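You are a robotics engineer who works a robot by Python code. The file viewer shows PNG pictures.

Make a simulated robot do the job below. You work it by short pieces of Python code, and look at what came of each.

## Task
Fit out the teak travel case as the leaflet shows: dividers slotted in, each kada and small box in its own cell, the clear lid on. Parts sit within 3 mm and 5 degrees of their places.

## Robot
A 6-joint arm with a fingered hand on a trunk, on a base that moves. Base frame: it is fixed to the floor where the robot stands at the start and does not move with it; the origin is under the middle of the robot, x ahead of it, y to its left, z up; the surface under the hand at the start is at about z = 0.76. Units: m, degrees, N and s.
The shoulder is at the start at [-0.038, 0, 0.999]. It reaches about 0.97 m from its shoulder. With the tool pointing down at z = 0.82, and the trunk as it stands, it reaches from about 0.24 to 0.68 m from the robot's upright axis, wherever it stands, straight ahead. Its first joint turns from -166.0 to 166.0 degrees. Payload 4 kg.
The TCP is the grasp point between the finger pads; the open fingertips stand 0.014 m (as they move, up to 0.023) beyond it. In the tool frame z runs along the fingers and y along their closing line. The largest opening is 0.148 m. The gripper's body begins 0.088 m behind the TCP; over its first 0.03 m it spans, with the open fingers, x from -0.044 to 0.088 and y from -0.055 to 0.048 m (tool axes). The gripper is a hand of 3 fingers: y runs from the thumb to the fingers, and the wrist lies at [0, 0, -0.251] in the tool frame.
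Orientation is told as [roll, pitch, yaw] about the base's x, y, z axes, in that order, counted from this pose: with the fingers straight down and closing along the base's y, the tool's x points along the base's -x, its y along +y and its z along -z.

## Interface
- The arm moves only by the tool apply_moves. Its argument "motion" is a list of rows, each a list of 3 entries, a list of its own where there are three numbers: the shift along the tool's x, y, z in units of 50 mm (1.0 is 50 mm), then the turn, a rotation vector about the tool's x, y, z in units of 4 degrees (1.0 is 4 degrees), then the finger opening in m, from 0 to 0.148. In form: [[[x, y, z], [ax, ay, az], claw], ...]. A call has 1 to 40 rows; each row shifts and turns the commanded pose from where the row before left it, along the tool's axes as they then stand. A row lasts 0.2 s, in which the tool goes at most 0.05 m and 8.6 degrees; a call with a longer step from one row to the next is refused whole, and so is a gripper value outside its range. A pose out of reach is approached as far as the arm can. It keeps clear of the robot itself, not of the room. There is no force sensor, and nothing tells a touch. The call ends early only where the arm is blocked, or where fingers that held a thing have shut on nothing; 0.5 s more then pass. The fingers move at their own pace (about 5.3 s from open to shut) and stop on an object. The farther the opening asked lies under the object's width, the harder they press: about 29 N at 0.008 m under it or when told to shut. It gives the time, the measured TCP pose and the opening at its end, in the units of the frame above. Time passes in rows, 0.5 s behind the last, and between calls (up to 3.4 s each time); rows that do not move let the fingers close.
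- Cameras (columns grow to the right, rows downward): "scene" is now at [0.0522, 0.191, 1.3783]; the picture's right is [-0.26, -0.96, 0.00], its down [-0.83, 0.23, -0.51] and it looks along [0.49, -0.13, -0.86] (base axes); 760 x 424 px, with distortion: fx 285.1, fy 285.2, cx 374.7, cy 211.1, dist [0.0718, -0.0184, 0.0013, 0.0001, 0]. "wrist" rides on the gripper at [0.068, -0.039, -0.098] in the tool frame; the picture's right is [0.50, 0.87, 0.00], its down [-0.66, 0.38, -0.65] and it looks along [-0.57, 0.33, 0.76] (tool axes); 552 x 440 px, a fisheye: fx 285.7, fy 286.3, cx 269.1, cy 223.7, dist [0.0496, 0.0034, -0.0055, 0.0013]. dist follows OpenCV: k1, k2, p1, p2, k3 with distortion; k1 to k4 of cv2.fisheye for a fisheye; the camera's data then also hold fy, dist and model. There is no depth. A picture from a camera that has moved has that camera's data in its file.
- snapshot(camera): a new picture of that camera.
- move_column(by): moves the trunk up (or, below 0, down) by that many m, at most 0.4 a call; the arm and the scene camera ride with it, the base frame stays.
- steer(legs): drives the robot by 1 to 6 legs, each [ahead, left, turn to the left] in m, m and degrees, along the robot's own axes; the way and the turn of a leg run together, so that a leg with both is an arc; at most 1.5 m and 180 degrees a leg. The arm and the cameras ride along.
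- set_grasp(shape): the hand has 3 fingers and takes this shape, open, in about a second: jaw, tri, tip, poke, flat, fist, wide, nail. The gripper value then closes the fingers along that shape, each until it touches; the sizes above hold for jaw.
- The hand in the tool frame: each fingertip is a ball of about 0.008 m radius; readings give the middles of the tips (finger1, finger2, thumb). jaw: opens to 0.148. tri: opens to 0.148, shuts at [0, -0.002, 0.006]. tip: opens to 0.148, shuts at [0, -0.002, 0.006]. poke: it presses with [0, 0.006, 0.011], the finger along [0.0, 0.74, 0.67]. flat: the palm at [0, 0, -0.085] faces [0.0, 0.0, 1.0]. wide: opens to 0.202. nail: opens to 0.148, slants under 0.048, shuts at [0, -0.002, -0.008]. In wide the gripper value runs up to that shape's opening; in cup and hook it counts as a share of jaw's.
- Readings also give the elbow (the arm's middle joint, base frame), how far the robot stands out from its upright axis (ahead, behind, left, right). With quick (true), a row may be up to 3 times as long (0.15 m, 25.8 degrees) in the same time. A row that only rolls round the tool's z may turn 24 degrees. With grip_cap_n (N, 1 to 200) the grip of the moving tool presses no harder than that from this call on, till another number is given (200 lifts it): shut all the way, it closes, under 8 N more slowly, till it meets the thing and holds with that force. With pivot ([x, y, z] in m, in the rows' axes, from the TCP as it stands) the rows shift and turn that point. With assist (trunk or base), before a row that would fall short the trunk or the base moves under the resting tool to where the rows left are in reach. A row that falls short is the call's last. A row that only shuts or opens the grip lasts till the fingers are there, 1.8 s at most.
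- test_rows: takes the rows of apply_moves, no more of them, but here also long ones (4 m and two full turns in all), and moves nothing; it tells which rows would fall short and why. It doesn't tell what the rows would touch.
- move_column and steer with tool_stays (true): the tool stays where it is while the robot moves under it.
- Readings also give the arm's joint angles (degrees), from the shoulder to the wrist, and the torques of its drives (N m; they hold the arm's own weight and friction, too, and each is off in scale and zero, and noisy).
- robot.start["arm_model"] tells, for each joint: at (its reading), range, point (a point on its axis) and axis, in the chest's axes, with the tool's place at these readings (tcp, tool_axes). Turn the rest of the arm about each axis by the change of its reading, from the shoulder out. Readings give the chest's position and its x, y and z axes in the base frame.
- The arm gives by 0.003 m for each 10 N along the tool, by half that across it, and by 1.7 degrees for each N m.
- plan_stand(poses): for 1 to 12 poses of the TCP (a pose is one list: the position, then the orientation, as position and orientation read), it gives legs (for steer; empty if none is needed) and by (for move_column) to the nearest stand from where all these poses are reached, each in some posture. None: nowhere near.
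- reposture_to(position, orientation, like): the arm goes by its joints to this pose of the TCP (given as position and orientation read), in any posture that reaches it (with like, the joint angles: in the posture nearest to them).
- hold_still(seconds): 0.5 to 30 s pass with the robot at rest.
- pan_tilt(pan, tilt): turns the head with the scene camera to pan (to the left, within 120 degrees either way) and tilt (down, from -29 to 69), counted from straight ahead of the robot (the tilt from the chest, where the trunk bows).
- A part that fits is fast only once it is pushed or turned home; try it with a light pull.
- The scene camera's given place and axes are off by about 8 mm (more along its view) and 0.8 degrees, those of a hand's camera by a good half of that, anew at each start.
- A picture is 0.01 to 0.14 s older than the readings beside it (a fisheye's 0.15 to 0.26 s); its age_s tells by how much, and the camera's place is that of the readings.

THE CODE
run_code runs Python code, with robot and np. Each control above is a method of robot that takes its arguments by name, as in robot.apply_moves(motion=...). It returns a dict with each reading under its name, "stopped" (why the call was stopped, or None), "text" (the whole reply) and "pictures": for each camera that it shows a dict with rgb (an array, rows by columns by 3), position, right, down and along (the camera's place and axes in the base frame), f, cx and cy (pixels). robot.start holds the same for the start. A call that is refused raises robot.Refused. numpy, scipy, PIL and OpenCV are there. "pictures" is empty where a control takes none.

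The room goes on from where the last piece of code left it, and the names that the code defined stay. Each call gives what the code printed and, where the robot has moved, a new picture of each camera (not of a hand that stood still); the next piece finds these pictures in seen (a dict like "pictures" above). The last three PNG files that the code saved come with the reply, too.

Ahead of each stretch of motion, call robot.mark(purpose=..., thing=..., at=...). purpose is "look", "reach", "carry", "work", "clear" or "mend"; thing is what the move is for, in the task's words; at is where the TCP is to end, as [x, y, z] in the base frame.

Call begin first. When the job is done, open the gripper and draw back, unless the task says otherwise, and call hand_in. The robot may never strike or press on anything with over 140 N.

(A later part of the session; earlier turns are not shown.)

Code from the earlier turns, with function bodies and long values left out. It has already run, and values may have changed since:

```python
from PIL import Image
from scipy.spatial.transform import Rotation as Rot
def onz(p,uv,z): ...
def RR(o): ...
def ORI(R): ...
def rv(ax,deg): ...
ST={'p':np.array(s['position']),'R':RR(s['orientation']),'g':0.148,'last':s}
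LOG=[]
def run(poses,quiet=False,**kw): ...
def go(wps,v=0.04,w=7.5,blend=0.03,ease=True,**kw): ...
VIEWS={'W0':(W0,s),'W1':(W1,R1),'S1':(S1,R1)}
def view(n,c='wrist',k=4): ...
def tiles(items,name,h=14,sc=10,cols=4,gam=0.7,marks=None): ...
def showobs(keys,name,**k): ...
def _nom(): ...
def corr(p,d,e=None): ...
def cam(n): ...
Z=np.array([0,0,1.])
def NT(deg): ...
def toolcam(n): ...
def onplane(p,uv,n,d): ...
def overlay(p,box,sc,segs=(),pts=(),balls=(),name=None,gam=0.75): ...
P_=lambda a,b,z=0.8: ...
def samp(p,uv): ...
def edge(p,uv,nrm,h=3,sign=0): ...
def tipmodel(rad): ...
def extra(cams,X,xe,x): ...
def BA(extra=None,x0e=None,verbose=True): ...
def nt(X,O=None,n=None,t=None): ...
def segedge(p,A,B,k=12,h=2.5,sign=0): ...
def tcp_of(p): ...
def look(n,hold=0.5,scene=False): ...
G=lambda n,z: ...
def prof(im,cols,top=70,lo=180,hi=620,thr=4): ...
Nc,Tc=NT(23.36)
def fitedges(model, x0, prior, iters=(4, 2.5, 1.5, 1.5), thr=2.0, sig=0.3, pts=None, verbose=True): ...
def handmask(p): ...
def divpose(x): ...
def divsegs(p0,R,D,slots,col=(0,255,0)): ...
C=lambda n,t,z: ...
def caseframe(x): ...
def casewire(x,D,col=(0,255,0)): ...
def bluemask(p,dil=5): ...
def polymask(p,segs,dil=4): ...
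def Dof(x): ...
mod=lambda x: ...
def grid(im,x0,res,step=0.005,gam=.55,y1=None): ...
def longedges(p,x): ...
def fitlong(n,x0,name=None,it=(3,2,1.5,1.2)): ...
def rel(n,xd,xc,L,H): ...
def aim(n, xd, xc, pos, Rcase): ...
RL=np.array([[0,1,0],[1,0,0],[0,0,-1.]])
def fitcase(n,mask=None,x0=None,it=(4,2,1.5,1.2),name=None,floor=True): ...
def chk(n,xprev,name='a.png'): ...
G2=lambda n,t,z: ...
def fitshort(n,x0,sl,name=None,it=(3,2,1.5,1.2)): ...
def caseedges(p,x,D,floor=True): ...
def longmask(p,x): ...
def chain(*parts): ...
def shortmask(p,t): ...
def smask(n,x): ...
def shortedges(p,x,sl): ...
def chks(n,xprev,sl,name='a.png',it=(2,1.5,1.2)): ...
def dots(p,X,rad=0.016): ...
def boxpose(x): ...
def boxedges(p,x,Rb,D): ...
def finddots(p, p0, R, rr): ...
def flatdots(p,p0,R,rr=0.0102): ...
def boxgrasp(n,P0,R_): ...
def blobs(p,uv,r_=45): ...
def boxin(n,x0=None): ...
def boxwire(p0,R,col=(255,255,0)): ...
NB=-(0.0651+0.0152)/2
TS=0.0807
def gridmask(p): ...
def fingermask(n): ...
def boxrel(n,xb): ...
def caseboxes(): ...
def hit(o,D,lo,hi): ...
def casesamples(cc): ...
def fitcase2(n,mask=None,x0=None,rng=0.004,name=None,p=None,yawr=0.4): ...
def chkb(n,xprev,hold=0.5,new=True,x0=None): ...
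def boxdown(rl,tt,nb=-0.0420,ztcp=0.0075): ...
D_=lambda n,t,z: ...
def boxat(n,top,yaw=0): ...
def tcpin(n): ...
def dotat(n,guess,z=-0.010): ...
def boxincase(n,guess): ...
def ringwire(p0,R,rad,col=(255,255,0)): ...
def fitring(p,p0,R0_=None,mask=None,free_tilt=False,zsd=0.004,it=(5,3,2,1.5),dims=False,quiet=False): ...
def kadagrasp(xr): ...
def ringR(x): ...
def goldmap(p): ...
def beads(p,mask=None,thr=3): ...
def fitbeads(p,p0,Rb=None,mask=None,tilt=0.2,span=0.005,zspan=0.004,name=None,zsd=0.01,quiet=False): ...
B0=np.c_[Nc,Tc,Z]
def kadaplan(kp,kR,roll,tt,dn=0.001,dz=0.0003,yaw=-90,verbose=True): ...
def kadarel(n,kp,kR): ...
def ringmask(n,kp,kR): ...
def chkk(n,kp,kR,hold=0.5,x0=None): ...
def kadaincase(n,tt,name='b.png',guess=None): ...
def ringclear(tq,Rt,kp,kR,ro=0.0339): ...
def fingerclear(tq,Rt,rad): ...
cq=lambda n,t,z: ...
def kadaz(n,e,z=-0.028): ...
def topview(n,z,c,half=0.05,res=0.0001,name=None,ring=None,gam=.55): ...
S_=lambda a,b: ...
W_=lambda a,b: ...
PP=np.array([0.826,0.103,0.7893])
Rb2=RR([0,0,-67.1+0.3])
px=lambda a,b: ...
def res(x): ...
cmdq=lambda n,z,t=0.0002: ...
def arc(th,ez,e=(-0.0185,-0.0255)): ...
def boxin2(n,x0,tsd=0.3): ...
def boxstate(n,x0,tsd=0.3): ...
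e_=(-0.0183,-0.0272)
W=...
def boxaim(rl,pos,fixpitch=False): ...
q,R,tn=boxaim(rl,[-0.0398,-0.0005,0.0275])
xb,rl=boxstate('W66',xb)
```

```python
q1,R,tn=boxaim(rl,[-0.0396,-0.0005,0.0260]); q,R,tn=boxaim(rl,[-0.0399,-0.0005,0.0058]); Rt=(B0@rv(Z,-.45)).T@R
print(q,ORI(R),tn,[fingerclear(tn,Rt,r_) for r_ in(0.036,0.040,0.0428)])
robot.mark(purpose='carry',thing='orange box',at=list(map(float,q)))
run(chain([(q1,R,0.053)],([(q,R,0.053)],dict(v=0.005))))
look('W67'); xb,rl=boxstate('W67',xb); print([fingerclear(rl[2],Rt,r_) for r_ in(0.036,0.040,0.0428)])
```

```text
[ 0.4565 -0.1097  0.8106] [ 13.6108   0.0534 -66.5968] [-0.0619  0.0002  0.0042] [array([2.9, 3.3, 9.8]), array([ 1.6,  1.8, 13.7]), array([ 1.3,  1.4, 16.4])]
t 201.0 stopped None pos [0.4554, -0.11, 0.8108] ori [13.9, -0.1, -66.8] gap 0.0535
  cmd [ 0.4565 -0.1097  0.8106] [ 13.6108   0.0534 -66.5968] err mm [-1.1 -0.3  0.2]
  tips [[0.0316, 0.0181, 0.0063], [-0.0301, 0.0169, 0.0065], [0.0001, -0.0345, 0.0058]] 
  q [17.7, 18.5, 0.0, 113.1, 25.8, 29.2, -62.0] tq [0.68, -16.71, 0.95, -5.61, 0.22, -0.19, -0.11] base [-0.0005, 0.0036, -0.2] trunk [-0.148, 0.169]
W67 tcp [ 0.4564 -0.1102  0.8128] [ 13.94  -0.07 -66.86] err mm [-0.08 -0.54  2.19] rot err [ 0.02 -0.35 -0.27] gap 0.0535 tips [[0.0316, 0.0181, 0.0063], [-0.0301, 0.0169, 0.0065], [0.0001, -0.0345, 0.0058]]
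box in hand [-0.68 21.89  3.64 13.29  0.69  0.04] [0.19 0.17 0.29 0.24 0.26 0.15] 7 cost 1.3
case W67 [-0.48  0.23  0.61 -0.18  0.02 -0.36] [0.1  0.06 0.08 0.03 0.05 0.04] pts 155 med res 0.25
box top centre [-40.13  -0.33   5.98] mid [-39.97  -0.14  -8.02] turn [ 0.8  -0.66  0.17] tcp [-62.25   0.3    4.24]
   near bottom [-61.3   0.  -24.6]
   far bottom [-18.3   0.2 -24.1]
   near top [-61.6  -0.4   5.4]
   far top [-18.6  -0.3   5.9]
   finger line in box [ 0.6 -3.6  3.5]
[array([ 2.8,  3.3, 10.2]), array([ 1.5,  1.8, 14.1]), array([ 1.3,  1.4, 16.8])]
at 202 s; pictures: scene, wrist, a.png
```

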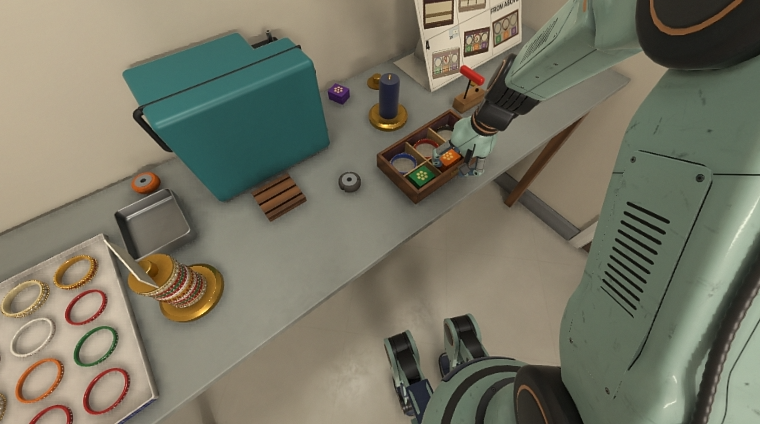

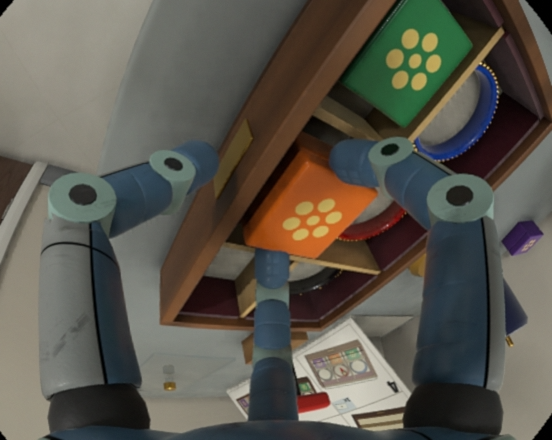

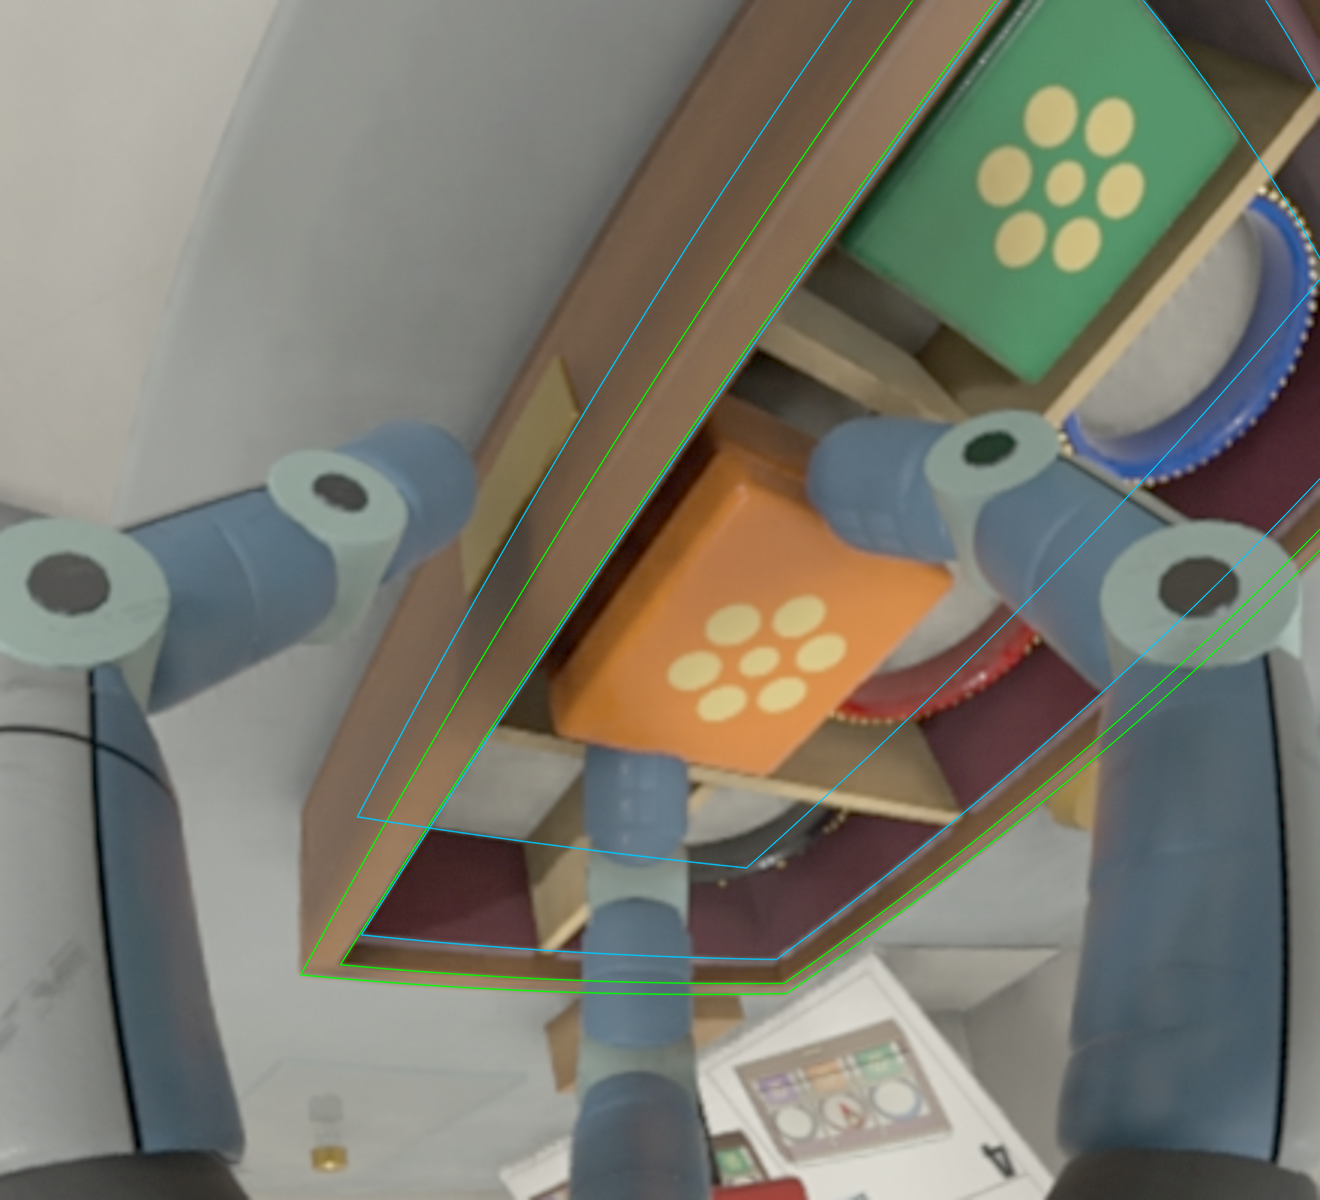

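```python
p0=ST['p']; R=ST['R']
qa=p0-0.0012*Nc-0.0004*Z; qb=p0-0.0021*Nc-0.0006*Z
run([(qa,R,0.053),(qb,R,0.070),(qb,R,0.070)])
look('W68',1.0); xb2,rl2=boxstate('W68',xb+[0,-0.001,0.015,0,0,0]); boxincase('W68',(rl2[0][0],rl2[0][1],-0.010)); boxincase('W68',(-0.038,0.0798,-0.010))
```

```text
t 203.2 stopped None pos [0.4538, -0.1113, 0.8115] ori [13.9, -0.2, -67.0] gap 0.0673
  cmd [ 0.4545 -0.1105  0.81  ] [ 13.6108   0.0534 -66.5968] err mm [-0.7 -0.8  1.5]
  tips [[0.0309, 0.022, 0.0051], [-0.0311, 0.0239, 0.0047], [-0.0001, -0.0427, 0.0061]] 
  q [17.9, 18.5, 0.0, 113.5, 26.1, 29.0, -62.4] tq [0.36, -16.99, 0.87, -5.62, 0.2, -0.2, -0.08] base [-0.0005, 0.0036, -0.2] trunk [-0.148, 0.169]
W68 tcp [ 0.4535 -0.1094  0.8114] [ 13.9   -0.14 -66.84] err mm [-1.06  1.1   1.33] rot err [-0.06 -0.34 -0.25] gap 0.0659 tips [[0.0332, 0.0216, 0.0063], [-0.0317, 0.0202, 0.0049], [-0.0001, -0.0427, 0.0061]]
box in hand [-0.08 24.5   2.57 12.37  0.56  0.92] [0.17 0.17 0.26 0.23 0.24 0.15] 7 cost 0.7
case W68 [-0.79  1.74  0.53 -0.06  0.06 -0.45] [0.14 0.09 0.12 0.04 0.06 0.05] pts 169 med res 0.20
box top centre [-39.89   0.61   6.22] mid [-39.5    0.75  -7.77] turn [ 0.59 -1.59 -0.6 ] tcp [-64.29   0.58   2.81]
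   near bottom [-60.5   1.1 -24.7]
   far bottom [-17.6   0.7 -23.5]
   near top [-61.4   0.8   5.3]
   far top [-18.4   0.4   6.5]
   finger line in box [-0.1 -6.   5. ]
Traceback (most recent call last):
  File "code110", line 4, in <module>
    look('W68',1.0); xb2,rl2=boxstate('W68',xb+[0,-0.001,0.015,0,0,0]); boxincase('W68',(rl2[0][0],rl2[0][1],-0.010)); boxincase('W68',(-0.038,0.0798,-0.010))
                                                                        ~~~~~~~~~^^^^^^^^^^^^^^^^^^^^^^^^^^^^^^^^^^^^
  File "code58", line 6, in boxincase
    d=dotat(n,guess); P0,Rw=boxat(n,d); p1,R1,rr,k,e=flatdots(c,P0,Rw,RD); p2=c['position']+(p1-c['position'])*RD/rr
  File "code56", line 2, in dotat
    c=cam(n); O,B=caseframe(CX[n]); uv=proj(c,O+B@np.r_[guess[:2],z])[0]; Bl=blobs(c,uv,8); uv=Bl[np.linalg.norm(Bl-uv,axis=1).argmin()]
                                                                                                                 ~~^~~
ValueError: operands could not be broadcast together with shapes (0,) (2,)
at 204 s; pictures: scene, wrist, a.png
```

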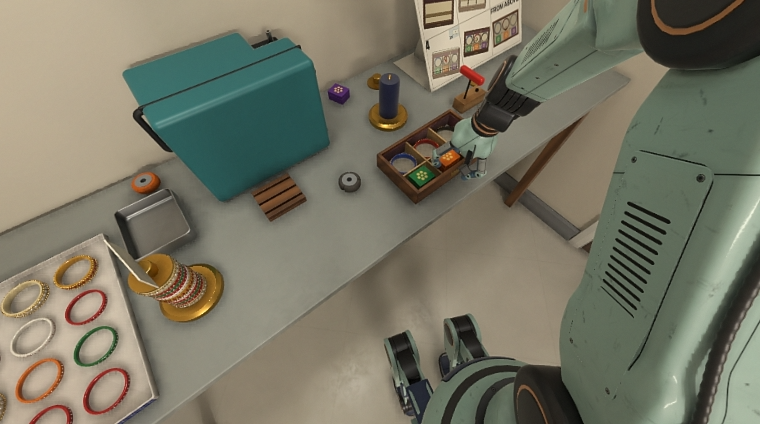

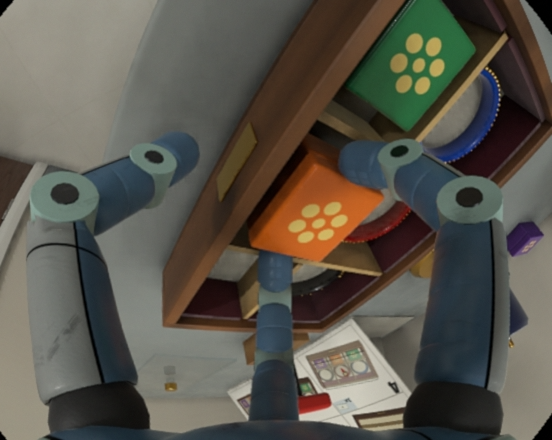

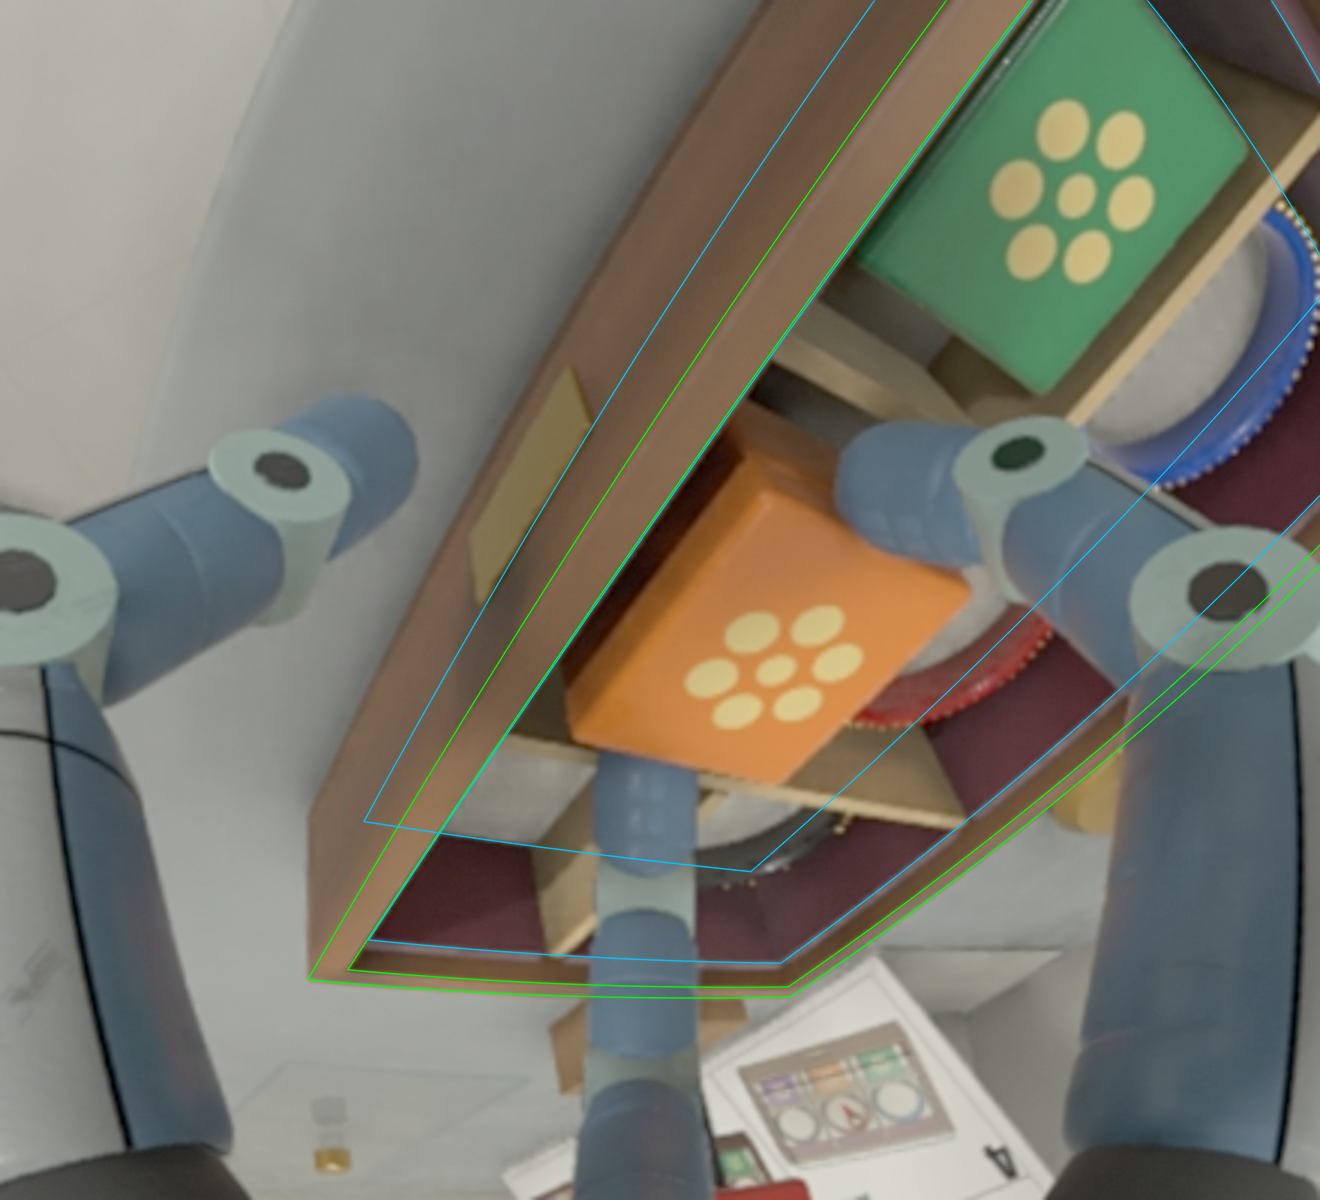

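```python
qb=ST['p']+0.0024*Z-0.0004*Nc
run([(qb,R,0.070),(qb,R,0.070)])
look('W69',0.8); xb2,rl2=boxstate('W69',xb+[0,-0.001,0.015,0,0,0])
```

```text
t 205.2 stopped None pos [0.4528, -0.1107, 0.8131] ori [13.9, 0.0, -66.8] gap 0.0691
  cmd [ 0.4542 -0.1106  0.8124] [ 13.6108   0.0534 -66.5968] err mm [-1.4 -0.1  0.7]
  tips [[0.036, 0.0201, 0.0063], [-0.0362, 0.0223, 0.006], [-0.0001, -0.0427, 0.0061]] 
  q [17.9, 18.2, 0.0, 113.4, 25.9, 29.3, -62.2] tq [0.47, -16.84, 1.14, -5.33, 0.23, -0.24, -0.11] base [-0.0005, 0.0036, -0.2] trunk [-0.148, 0.169]
W69 tcp [ 0.4531 -0.111   0.8136] [ 13.8   -0.05 -66.89] err mm [-1.1  -0.33  1.12] rot err [-0.02 -0.22 -0.29] gap 0.0702 tips [[0.0369, 0.0216, 0.0061], [-0.0379, 0.0214, 0.0059], [-0.0001, -0.0427, 0.0061]]
box in hand [-1.74 19.22 21.48 14.19 -0.09  1.04] [0.19 0.17 0.34 0.29 0.3  0.16] 7 cost 0.6
case W69 [-1.59  0.19 -0.09 -0.03  0.13 -0.61] [0.08 0.06 0.06 0.03 0.06 0.03] pts 200 med res 0.21
box top centre [-40.68  -0.95 -10.69] mid [-40.74  -0.94 -24.69] turn [ 0.02  0.26 -0.68] tcp [-64.52   0.64   5.54]
   near bottom [-62.3  -0.7 -40.9]
   far bottom [-19.3  -1.2 -41.1]
   near top [-62.2  -0.7 -10.9]
   far top [-19.2  -1.2 -11.1]
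   finger line in box [  1.7  -5.3 -14.4]
at 206 s; pictures: scene, wrist, a.png
```

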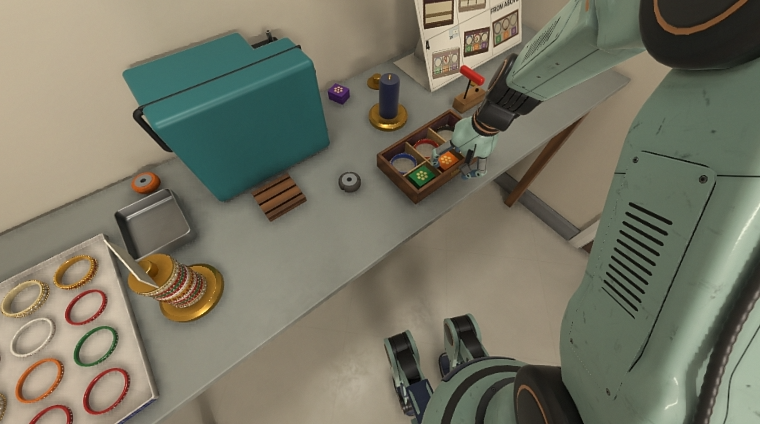

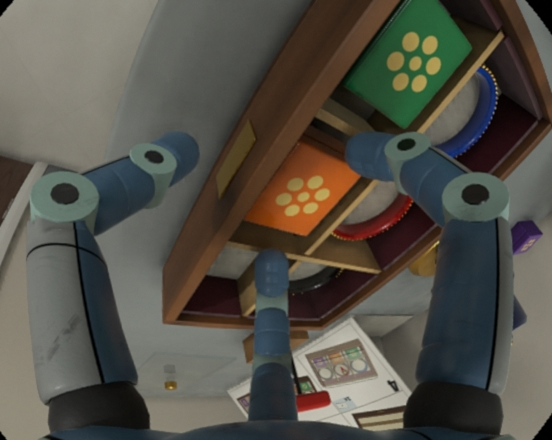

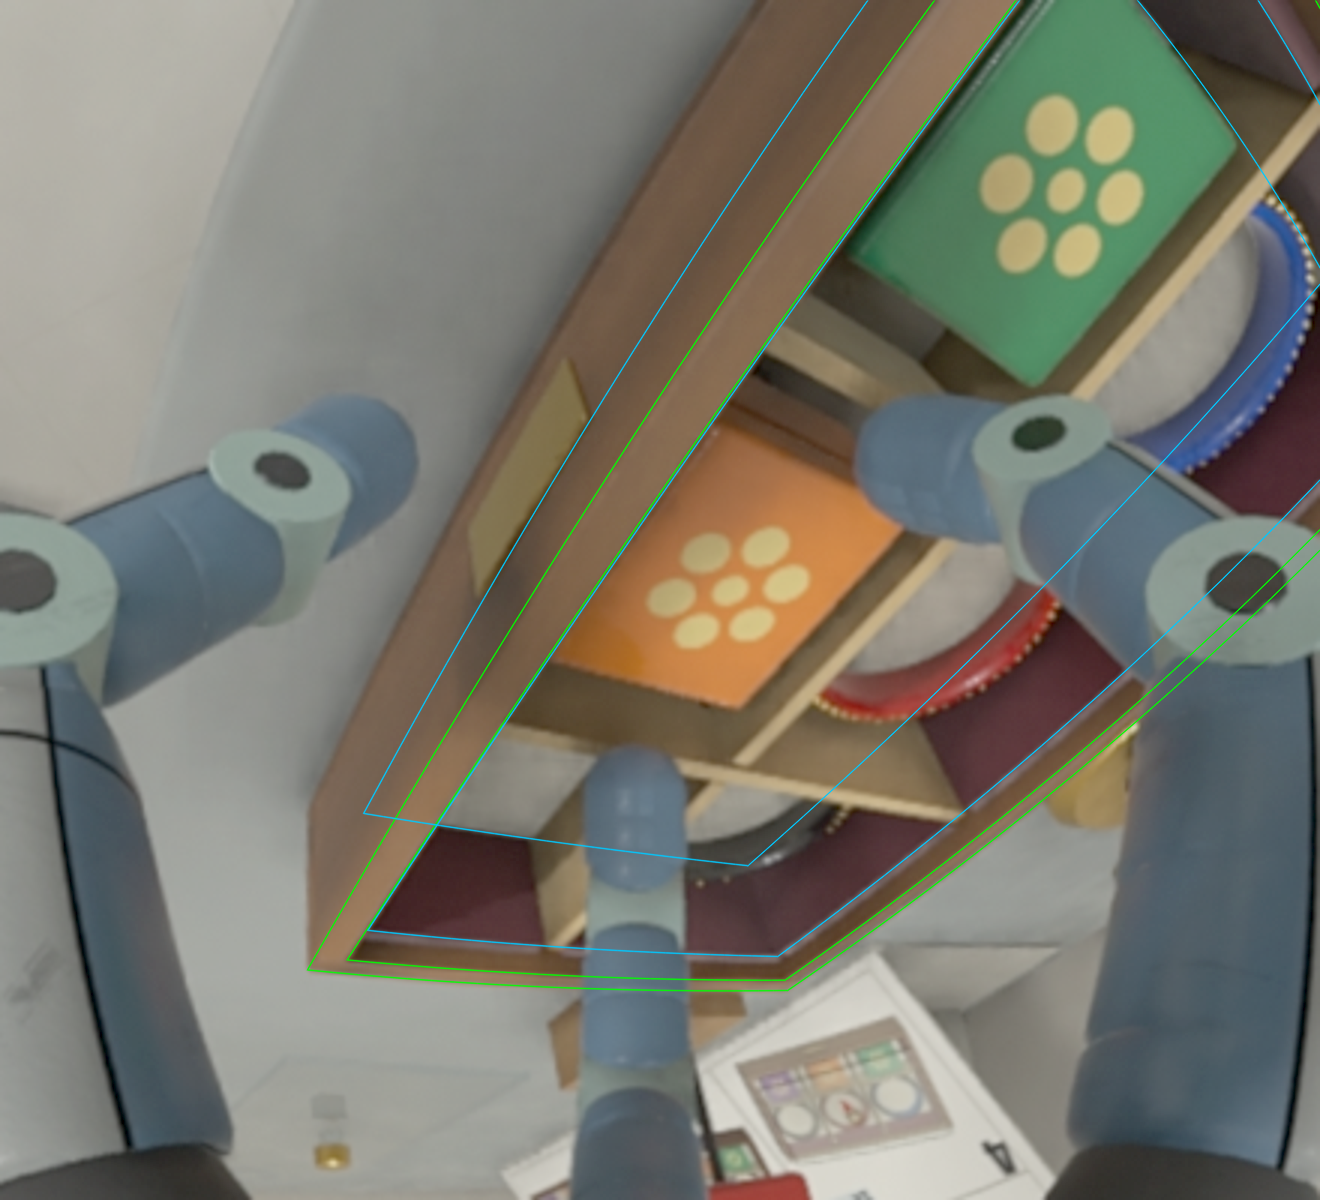

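```python
pl=lambda p,R:[float(v) for v in np.r_[p,ORI(R)]]
place=pl(C(NB-0.02,-TS,0.817),Rb2)
for yaw in(43.5,-136.5):
    Rg=RR([0,0,yaw]); g=PP-Rg[:,1]*0.021+[0,0,0.004]
    print(yaw,robot.plan_stand(poses=[pl(g,Rg),pl(g+[0,0,0.06],Rg),place])['text'])
Rg=RR([0,0,43.5]); g=PP-Rg[:,1]*0.021+[0,0,0.004]
lid=pl([0.709,-0.515,0.78],RR([0,0,-60])); lidp=pl(C(0,0,0.825),RR([0,0,-55]))
print('lid',robot.plan_stand(poses=[lid,lidp])['text'])
print('all',robot.plan_stand(poses=[pl(g,Rg),place,lid,lidp])['text'])
print(robot.start['text']); print(robot.start['arm_model']); print(ST['last']['text'])
for r in LOG[::6]: print(r['time_s'],r['position'],r['stands out'])
```

```text
43.5 legs: [[0.3, 0.075, 0.0], [0.0, 0.0, 15.0]]
by: -0.1
-136.5 legs: [[0.3, 0.075, 0.0], [0.0, 0.0, 15.0]]
by: -0.1
lid legs: [[0.3, -0.225, 0.0]]
by: 0.0
all legs: [[0.225, -0.075, 0.0]]
by: 0.0
time_s: 0.0
position: [0.463, -0.0151, 1.005]
orientation: [0.1, 0.0, -0.1]
finger_gap: 0.148
shape: jaw
fingertips: [[0.0718, 0.041, 0.0061], [-0.0708, 0.0414, 0.006], [-0.0003, -0.0825, 0.0063]]
joint angles: [2.0, 8.5, 0.0, 90.1, 0.4, 70.0, -92.1]
joint torques: [-0.28, -15.69, 1.07, -7.8, 0.04, -0.08, -0.09]
elbow: [0.1242, -0.0066, 1.3386]
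trunk travel left (down, up): [-0.148, 0.169]
robot x, y, heading: [-0.0005, 0.0036, -0.2]
stands out: [0.545, 0.316, 0.348, 0.26]
chest position: [-0.0651, -0.001, 1.0051]
chest axes: [[0.9805, 0.0, -0.1966], [0.0, 1.0, 0.0], [0.1966, 0.0, 0.9805]]
head pan, tilt: [-15.2, 59.4]
{'at': [2.03, 8.49, 0.0, 90.13, 0.43, 70.04, -92.14], 'range': [[-164.0, 164.0], [-84.0, 118.0], [0.0, 0.0], [2.0, 147.0], [-164.0, 164.0], [-115.0, 115.0], [-172.0, 172.0]], 'point': [[0.03, 0.0, -0.1675], [0.03, 0.0, 0.0], [0.0466, -0.0006, 0.1111], [0.1228, -0.0033, 0.3647], [0.2378, -0.0074, 0.3857], [0.47, -0.0156, 0.3505], [0.4838, -0.0156, 0.2818]], 'axis': [[0.0, 0.0, -1.0], [0.0354, 0.9994, 0.0], [0.0, 0.0, 0.0], [0.0354, 0.9994, 0.0], [0.9881, -0.035, -0.1499], [0.0365, 0.9993, 0.0074], [0.1968, 0.0, -0.9804]], 'slides': [False, False, False, False, False, False, False], 'tcp': [0.5193, -0.0156, 0.1047], 'tool_axes': [[-0.9804, -0.0001, -0.1968], [-0.0001, 1.0, 0.0], [0.1968, 0.0, -0.9804]]}
time_s: 206.0
position: [0.4528, -0.1107, 0.8131]
orientation: [13.9, 0.0, -66.8]
finger_gap: 0.0702
shape: jaw
fingertips: [[0.0369, 0.0216, 0.0061], [-0.0379, 0.0214, 0.0059], [-0.0001, -0.0427, 0.0061]]
joint angles: [17.9, 18.2, 0.0, 113.4, 25.9, 29.3, -62.2]
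joint torques: [0.53, -16.57, 1.17, -5.73, 0.18, -0.19, -0.1]
elbow: [0.1727, -0.0494, 1.3076]
trunk travel left (down, up): [-0.148, 0.169]
robot x, y, heading: [-0.0005, 0.0036, -0.2]
stands out: [0.509, 0.316, 0.348, 0.26]
chest position: [-0.0651, -0.001, 1.0051]
chest axes: [[0.9805, 0.0, -0.1966], [0.0, 1.0, 0.0], [0.1966, 0.0, 0.9805]]
head pan, tilt: [-15.2, 59.4]
2.7 [0.5499, -0.2403, 1.001] [0.628, 0.316, 0.348, 0.302]
19.6 [0.5039, -0.0904, 0.8651] [0.555, 0.316, 0.348, 0.26]
31.1 [0.5044, -0.0891, 0.8308] [0.56, 0.316, 0.348, 0.26]
48.2 [0.5501, -0.1118, 0.7977] [0.599, 0.316, 0.348, 0.26]
65.6 [0.517, -0.0442, 0.8254] [0.592, 0.316, 0.348, 0.26]
81.8 [0.4303, -0.034, 0.8468] [0.494, 0.316, 0.348, 0.26]
92.5 [0.4501, -0.0264, 0.8128] [0.503, 0.316, 0.348, 0.26]
105.4 [0.3551, 0.1989, 0.7879] [0.416, 0.316, 0.348, 0.26]
119.0 [0.5262, 0.0072, 0.8483] [0.563, 0.316, 0.348, 0.26]
135.6 [0.5926, -0.1384, 0.8525] [0.628, 0.316, 0.348, 0.26]
149.8 [0.5705, -0.1553, 0.7892] [0.629, 0.316, 0.348, 0.26]
164.5 [0.5584, -0.0663, 0.8167] [0.592, 0.316, 0.348, 0.26]
186.1 [0.4601, -0.1113, 0.8204] [0.523, 0.316, 0.349, 0.26]
201.0 [0.4554, -0.11, 0.8108] [0.509, 0.316, 0.348, 0.26]
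at 206 s; pictures: scene, wrist
```

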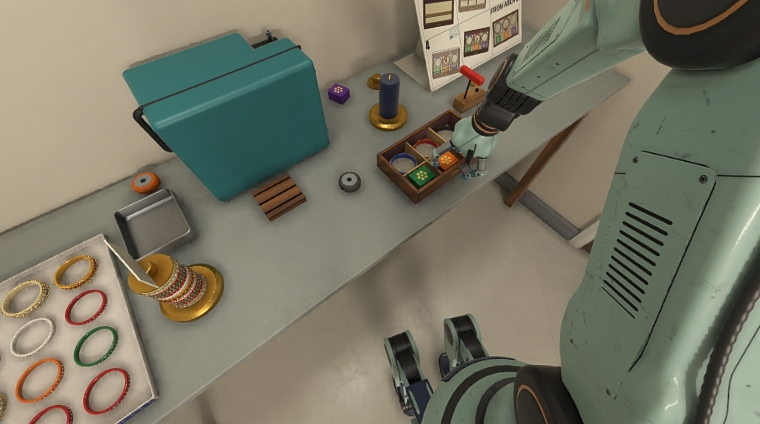

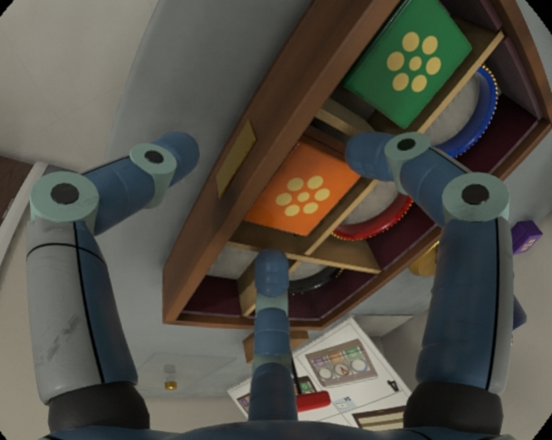

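```python
view('S69','scene'); s=cam('S69')
overlay(cam('S57'),(360,290,600,424),5,name='a.png'); overlay(cam('W58'),(0,30,200,290),4,name='b.png',gam=.6)
Nt=np.array([np.cos(np.radians(21.5)),np.sin(np.radians(21.5)),0])
for uv in((423,420),(430,398),(445,378),(462,366),(482,359),(505,358),(520,362)):
    print(uv,[ (onz(s,uv,z)[0][:2].round(3).tolist(), round(float(onz(s,uv,z)[0]@Nt),3)) for z in(0.68,0.76,0.84)])
overlay(s,(230,0,450,200),5,name='c.png')
```

```text
(423, 420) [([-0.024, 0.128], 0.024), ([-0.014, 0.136], 0.036), ([-0.005, 0.143], 0.048)]
(430, 398) [([0.004, 0.103], 0.041), ([0.01, 0.113], 0.051), ([0.017, 0.124], 0.061)]
(445, 378) [([0.027, 0.061], 0.047), ([0.031, 0.076], 0.057), ([0.035, 0.092], 0.066)]
(462, 366) [([0.037, 0.019], 0.042), ([0.04, 0.039], 0.052), ([0.043, 0.059], 0.062)]
(482, 359) [([0.039, -0.027], 0.026), ([0.041, -0.001], 0.038), ([0.044, 0.025], 0.05)]
(505, 358) [([0.028, -0.073], -0.0), ([0.032, -0.042], 0.014), ([0.036, -0.011], 0.029)]
(520, 362) [([0.015, -0.099], -0.023), ([0.02, -0.065], -0.005), ([0.025, -0.031], 0.012)]
at 206 s; pictures: a.png, b.png, c.png
```

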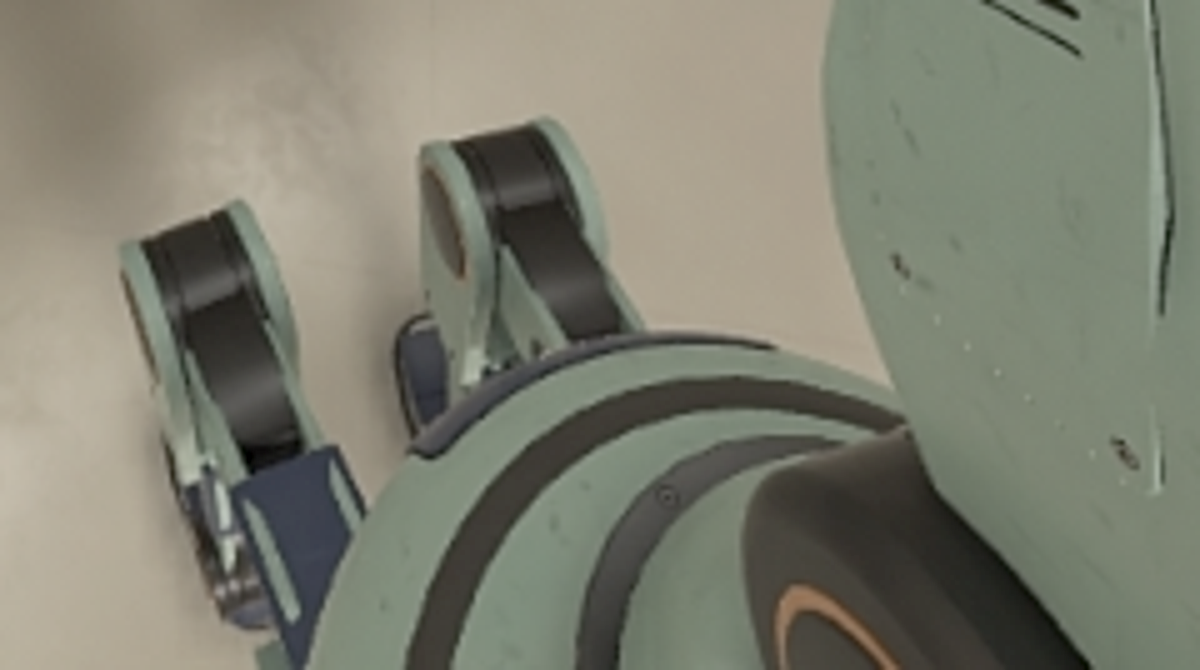

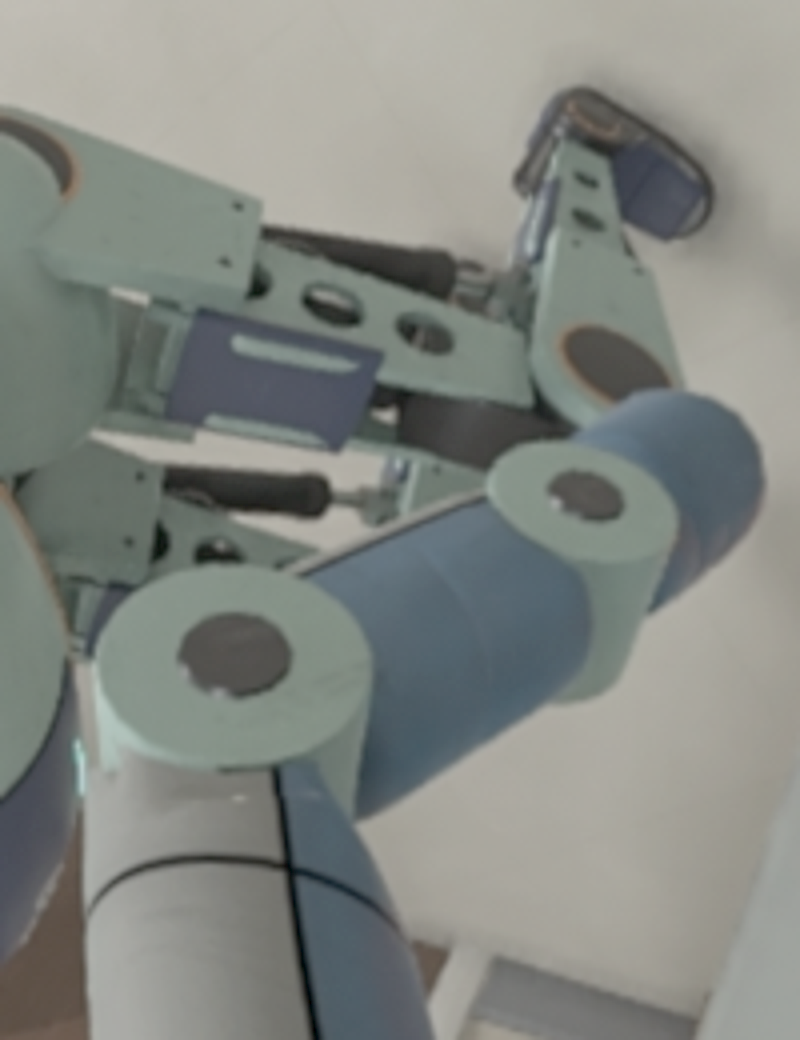

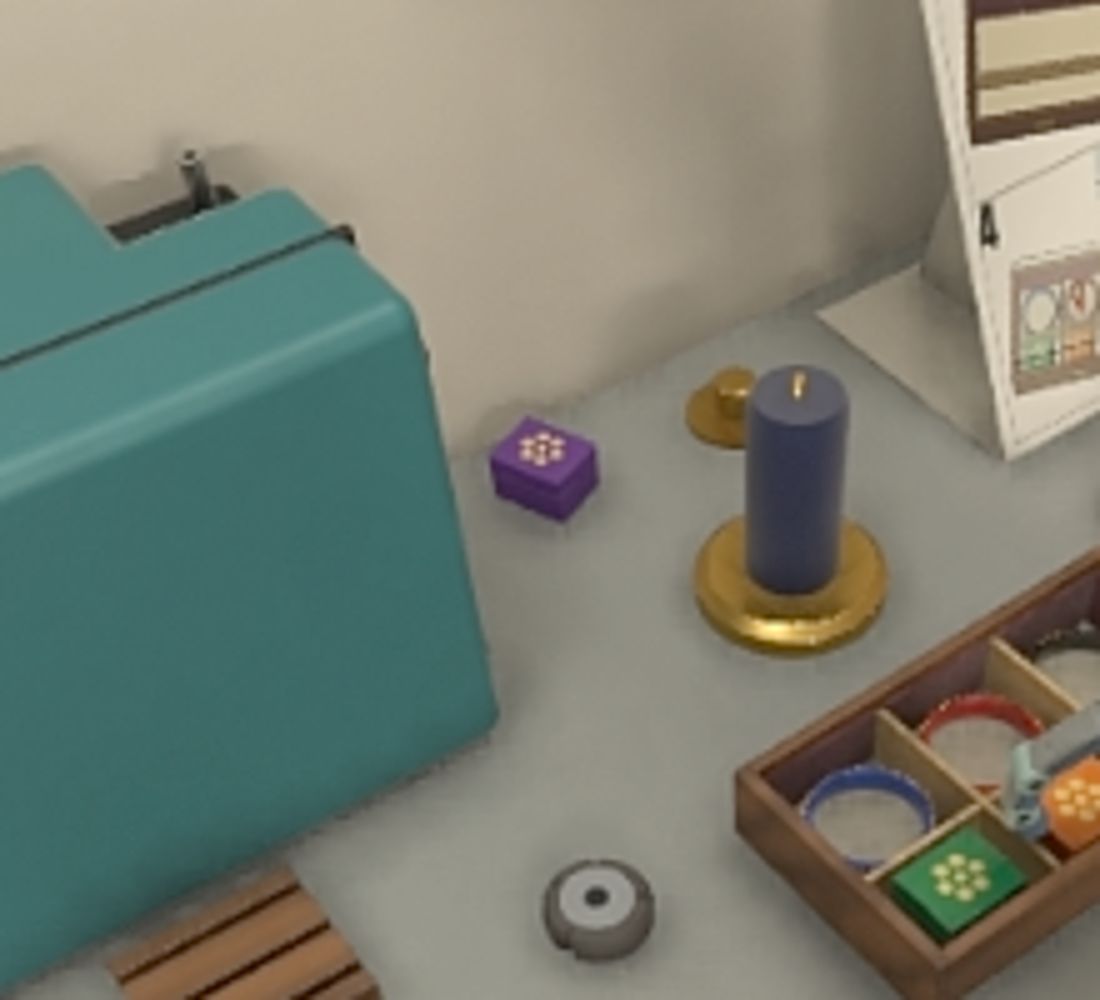

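```python
Tt=np.cross(Z,Nt)
def roomwire():
    L=[]
    for d,col in((0.87,(255,0,0)),(0.92,(0,255,0)),(0.97,(0,128,255))):
        L+= [(Nt*d+Tt*a,Nt*d+Tt*(a+.5),col) for a in np.arange(-3,3,.5)]
    for d in(0.306,0.87): L+=[(Nt*d+Tt*a+Z*.76,Nt*d+Tt*(a+.25)+Z*.76,(255,255,0)) for a in np.arange(-1.25,1,.25)]
    return L
def vis(c,L): return [g_ for g_ in L if all((np.array(X)-c['position'])@c['along']/np.linalg.norm(np.array(X)-c['position'])>.35 for X in g_[:2])]
ims=[overlay(cam(n),(0,0,552,440),1,vis(cam(n),roomwire()),gam=.6) for n in('W0','W1','W2','W3','W5','W52','W57','W58','W66')]
Image.fromarray(np.vstack([np.hstack(ims[i:i+3]) for i in(0,3,6)])).save('a.png')
overlay(s,(0,0,760,424),2,vis(s,roomwire()),name='b.png')
```

```text
at 206 s; pictures: a.png, b.png
```

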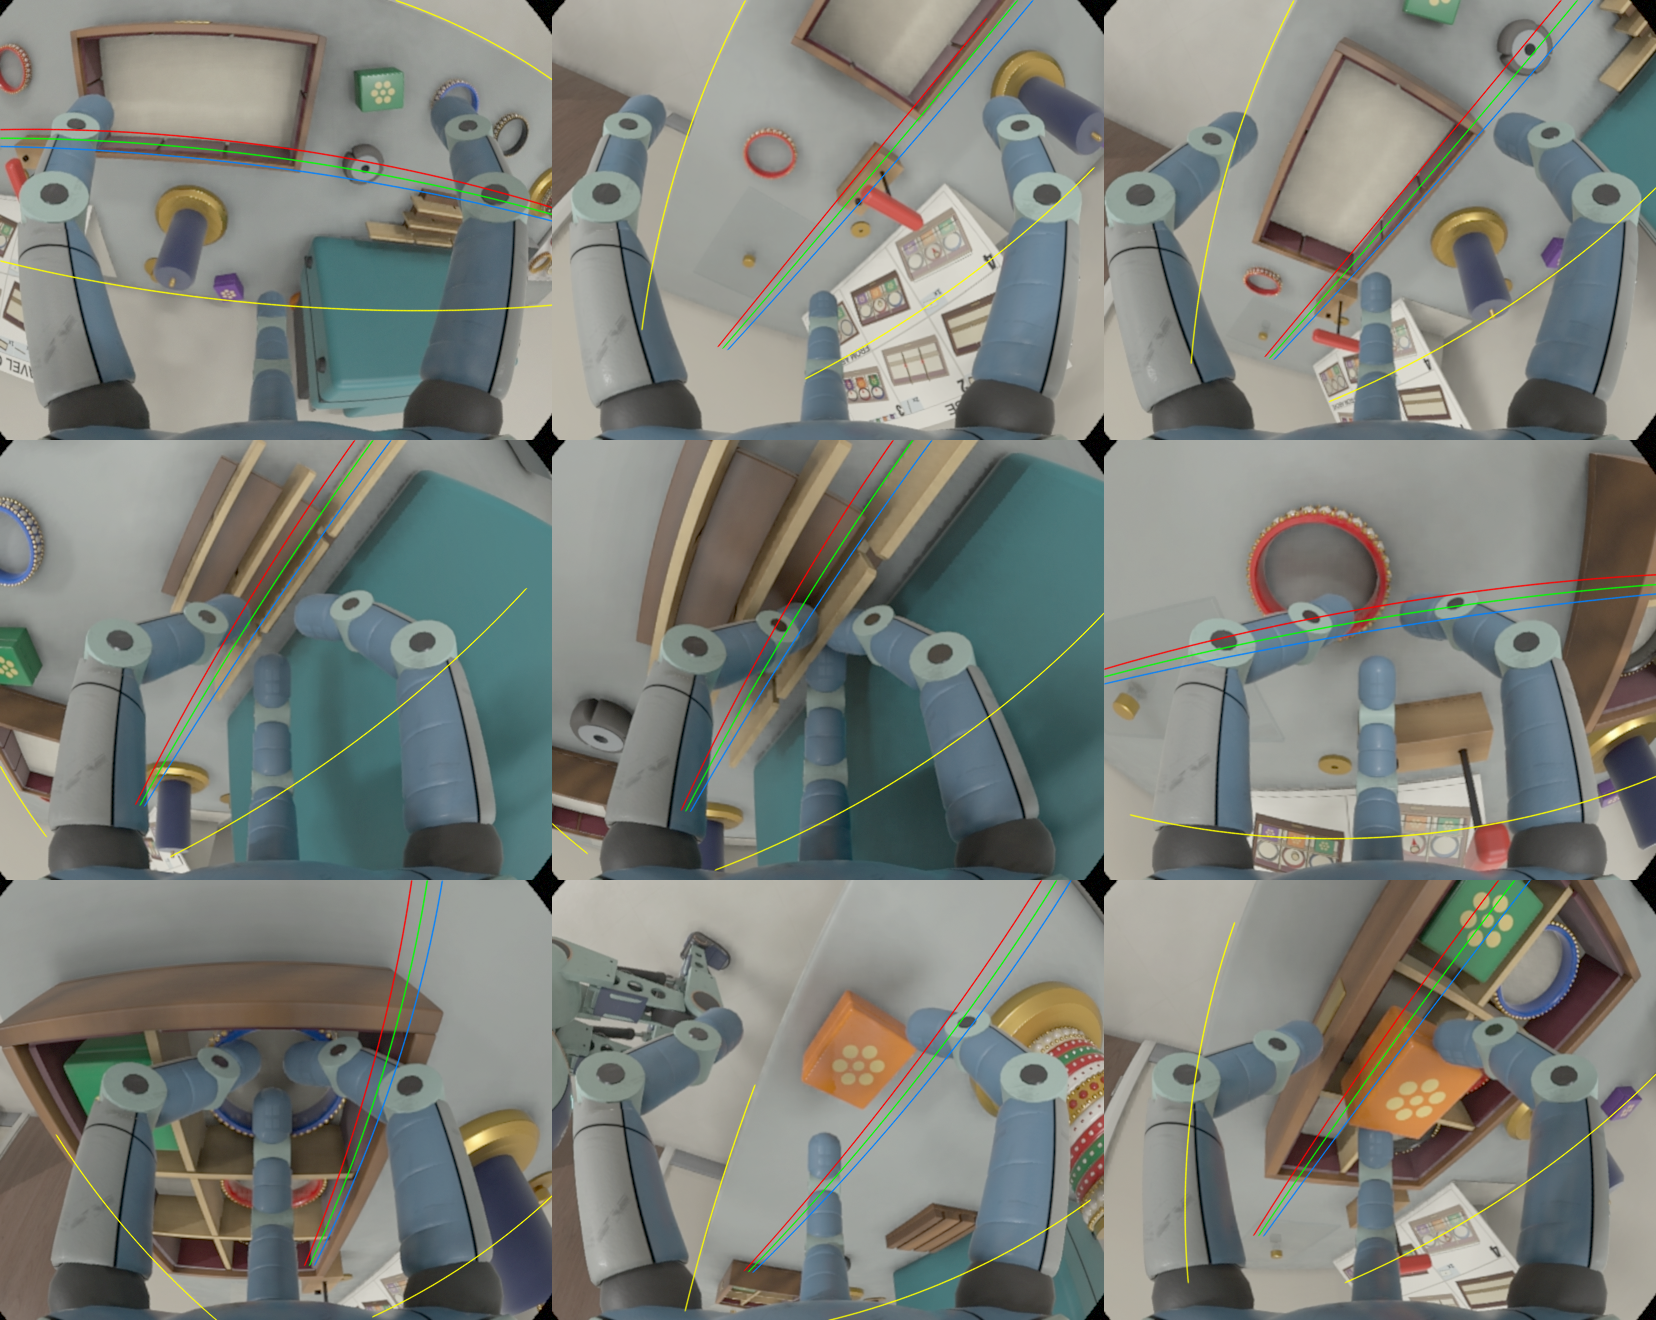

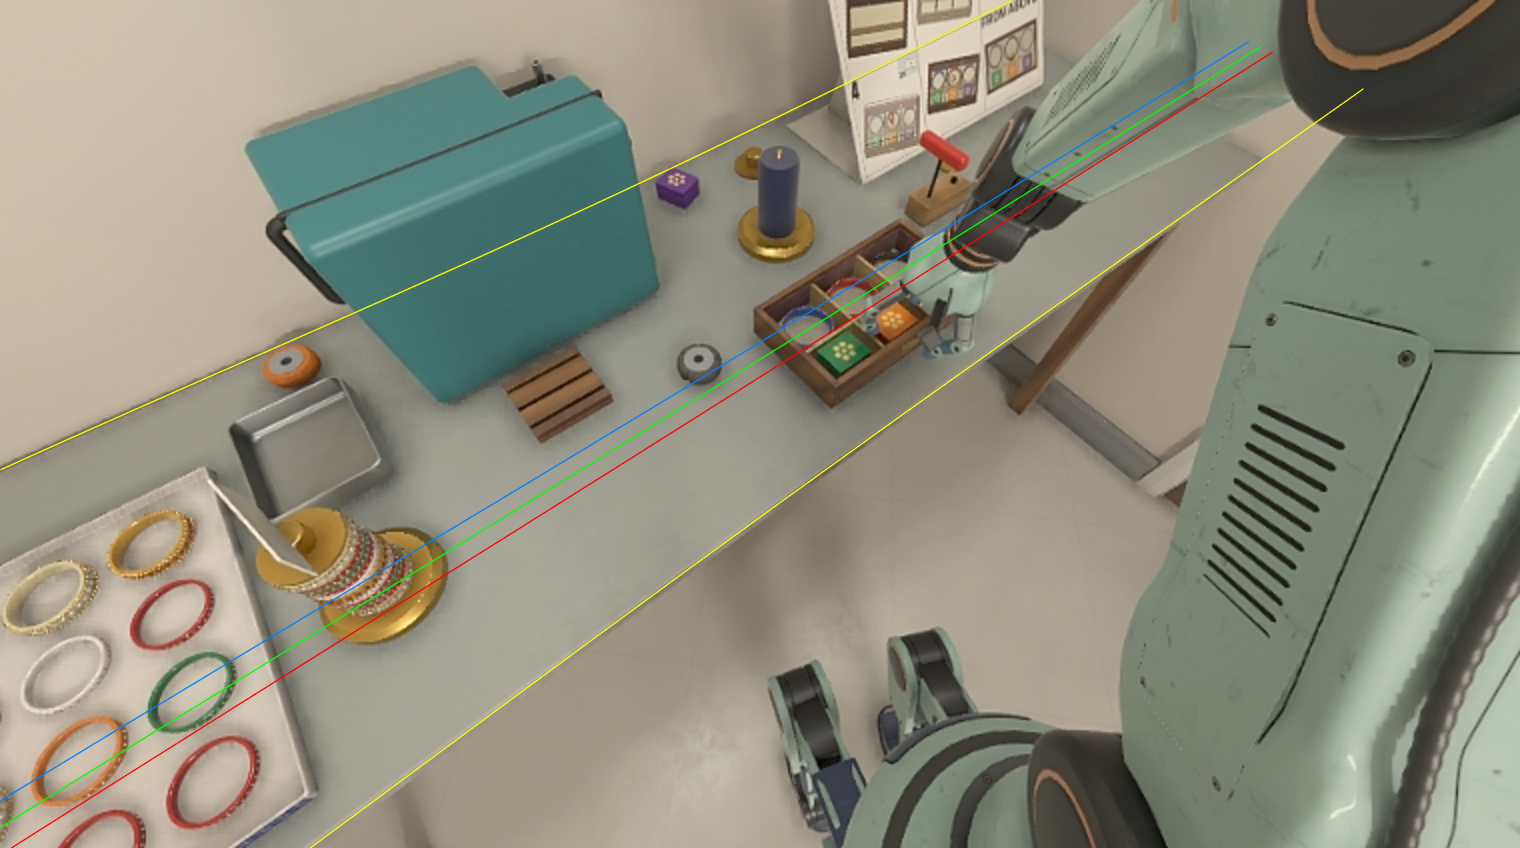

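```python
for n,js in(('W58',((146,154),(58,193))),('W69',((153,156),(65,193))),('W60',((172,164),(83,194))),('W50',((218,181),(133,203)))):
    print(n,VIEWS[n][1]['finger_gap'],[(onplane(toolcam(n),j,np.array([1.,0,0]),0.0085)[0]*1000).round(1) for j in js])
overlay(cam('W0'),(200,215,440,440),4,name='a.png',gam=.6); overlay(cam('W49'),(440,200,552,400),5,name='b.png',gam=.5); overlay(s,(240,15,340,160),7,name='c.png')
```

```text
W58 0.0771 [array([  8.5, -51.3, -16.4]), array([  8.5, -64.5, -46.6])]
W69 0.0702 [array([  8.5, -49. , -15.9]), array([  8.5, -63. , -45.6])]
W60 0.0537 [array([  8.5, -42.3, -15.6]), array([  8.5, -59. , -43.5])]
W50 0.0138 [array([  8.5, -26. , -13.6]), array([  8.5, -46.6, -39.3])]
at 206 s; pictures: a.png, b.png, c.png
```

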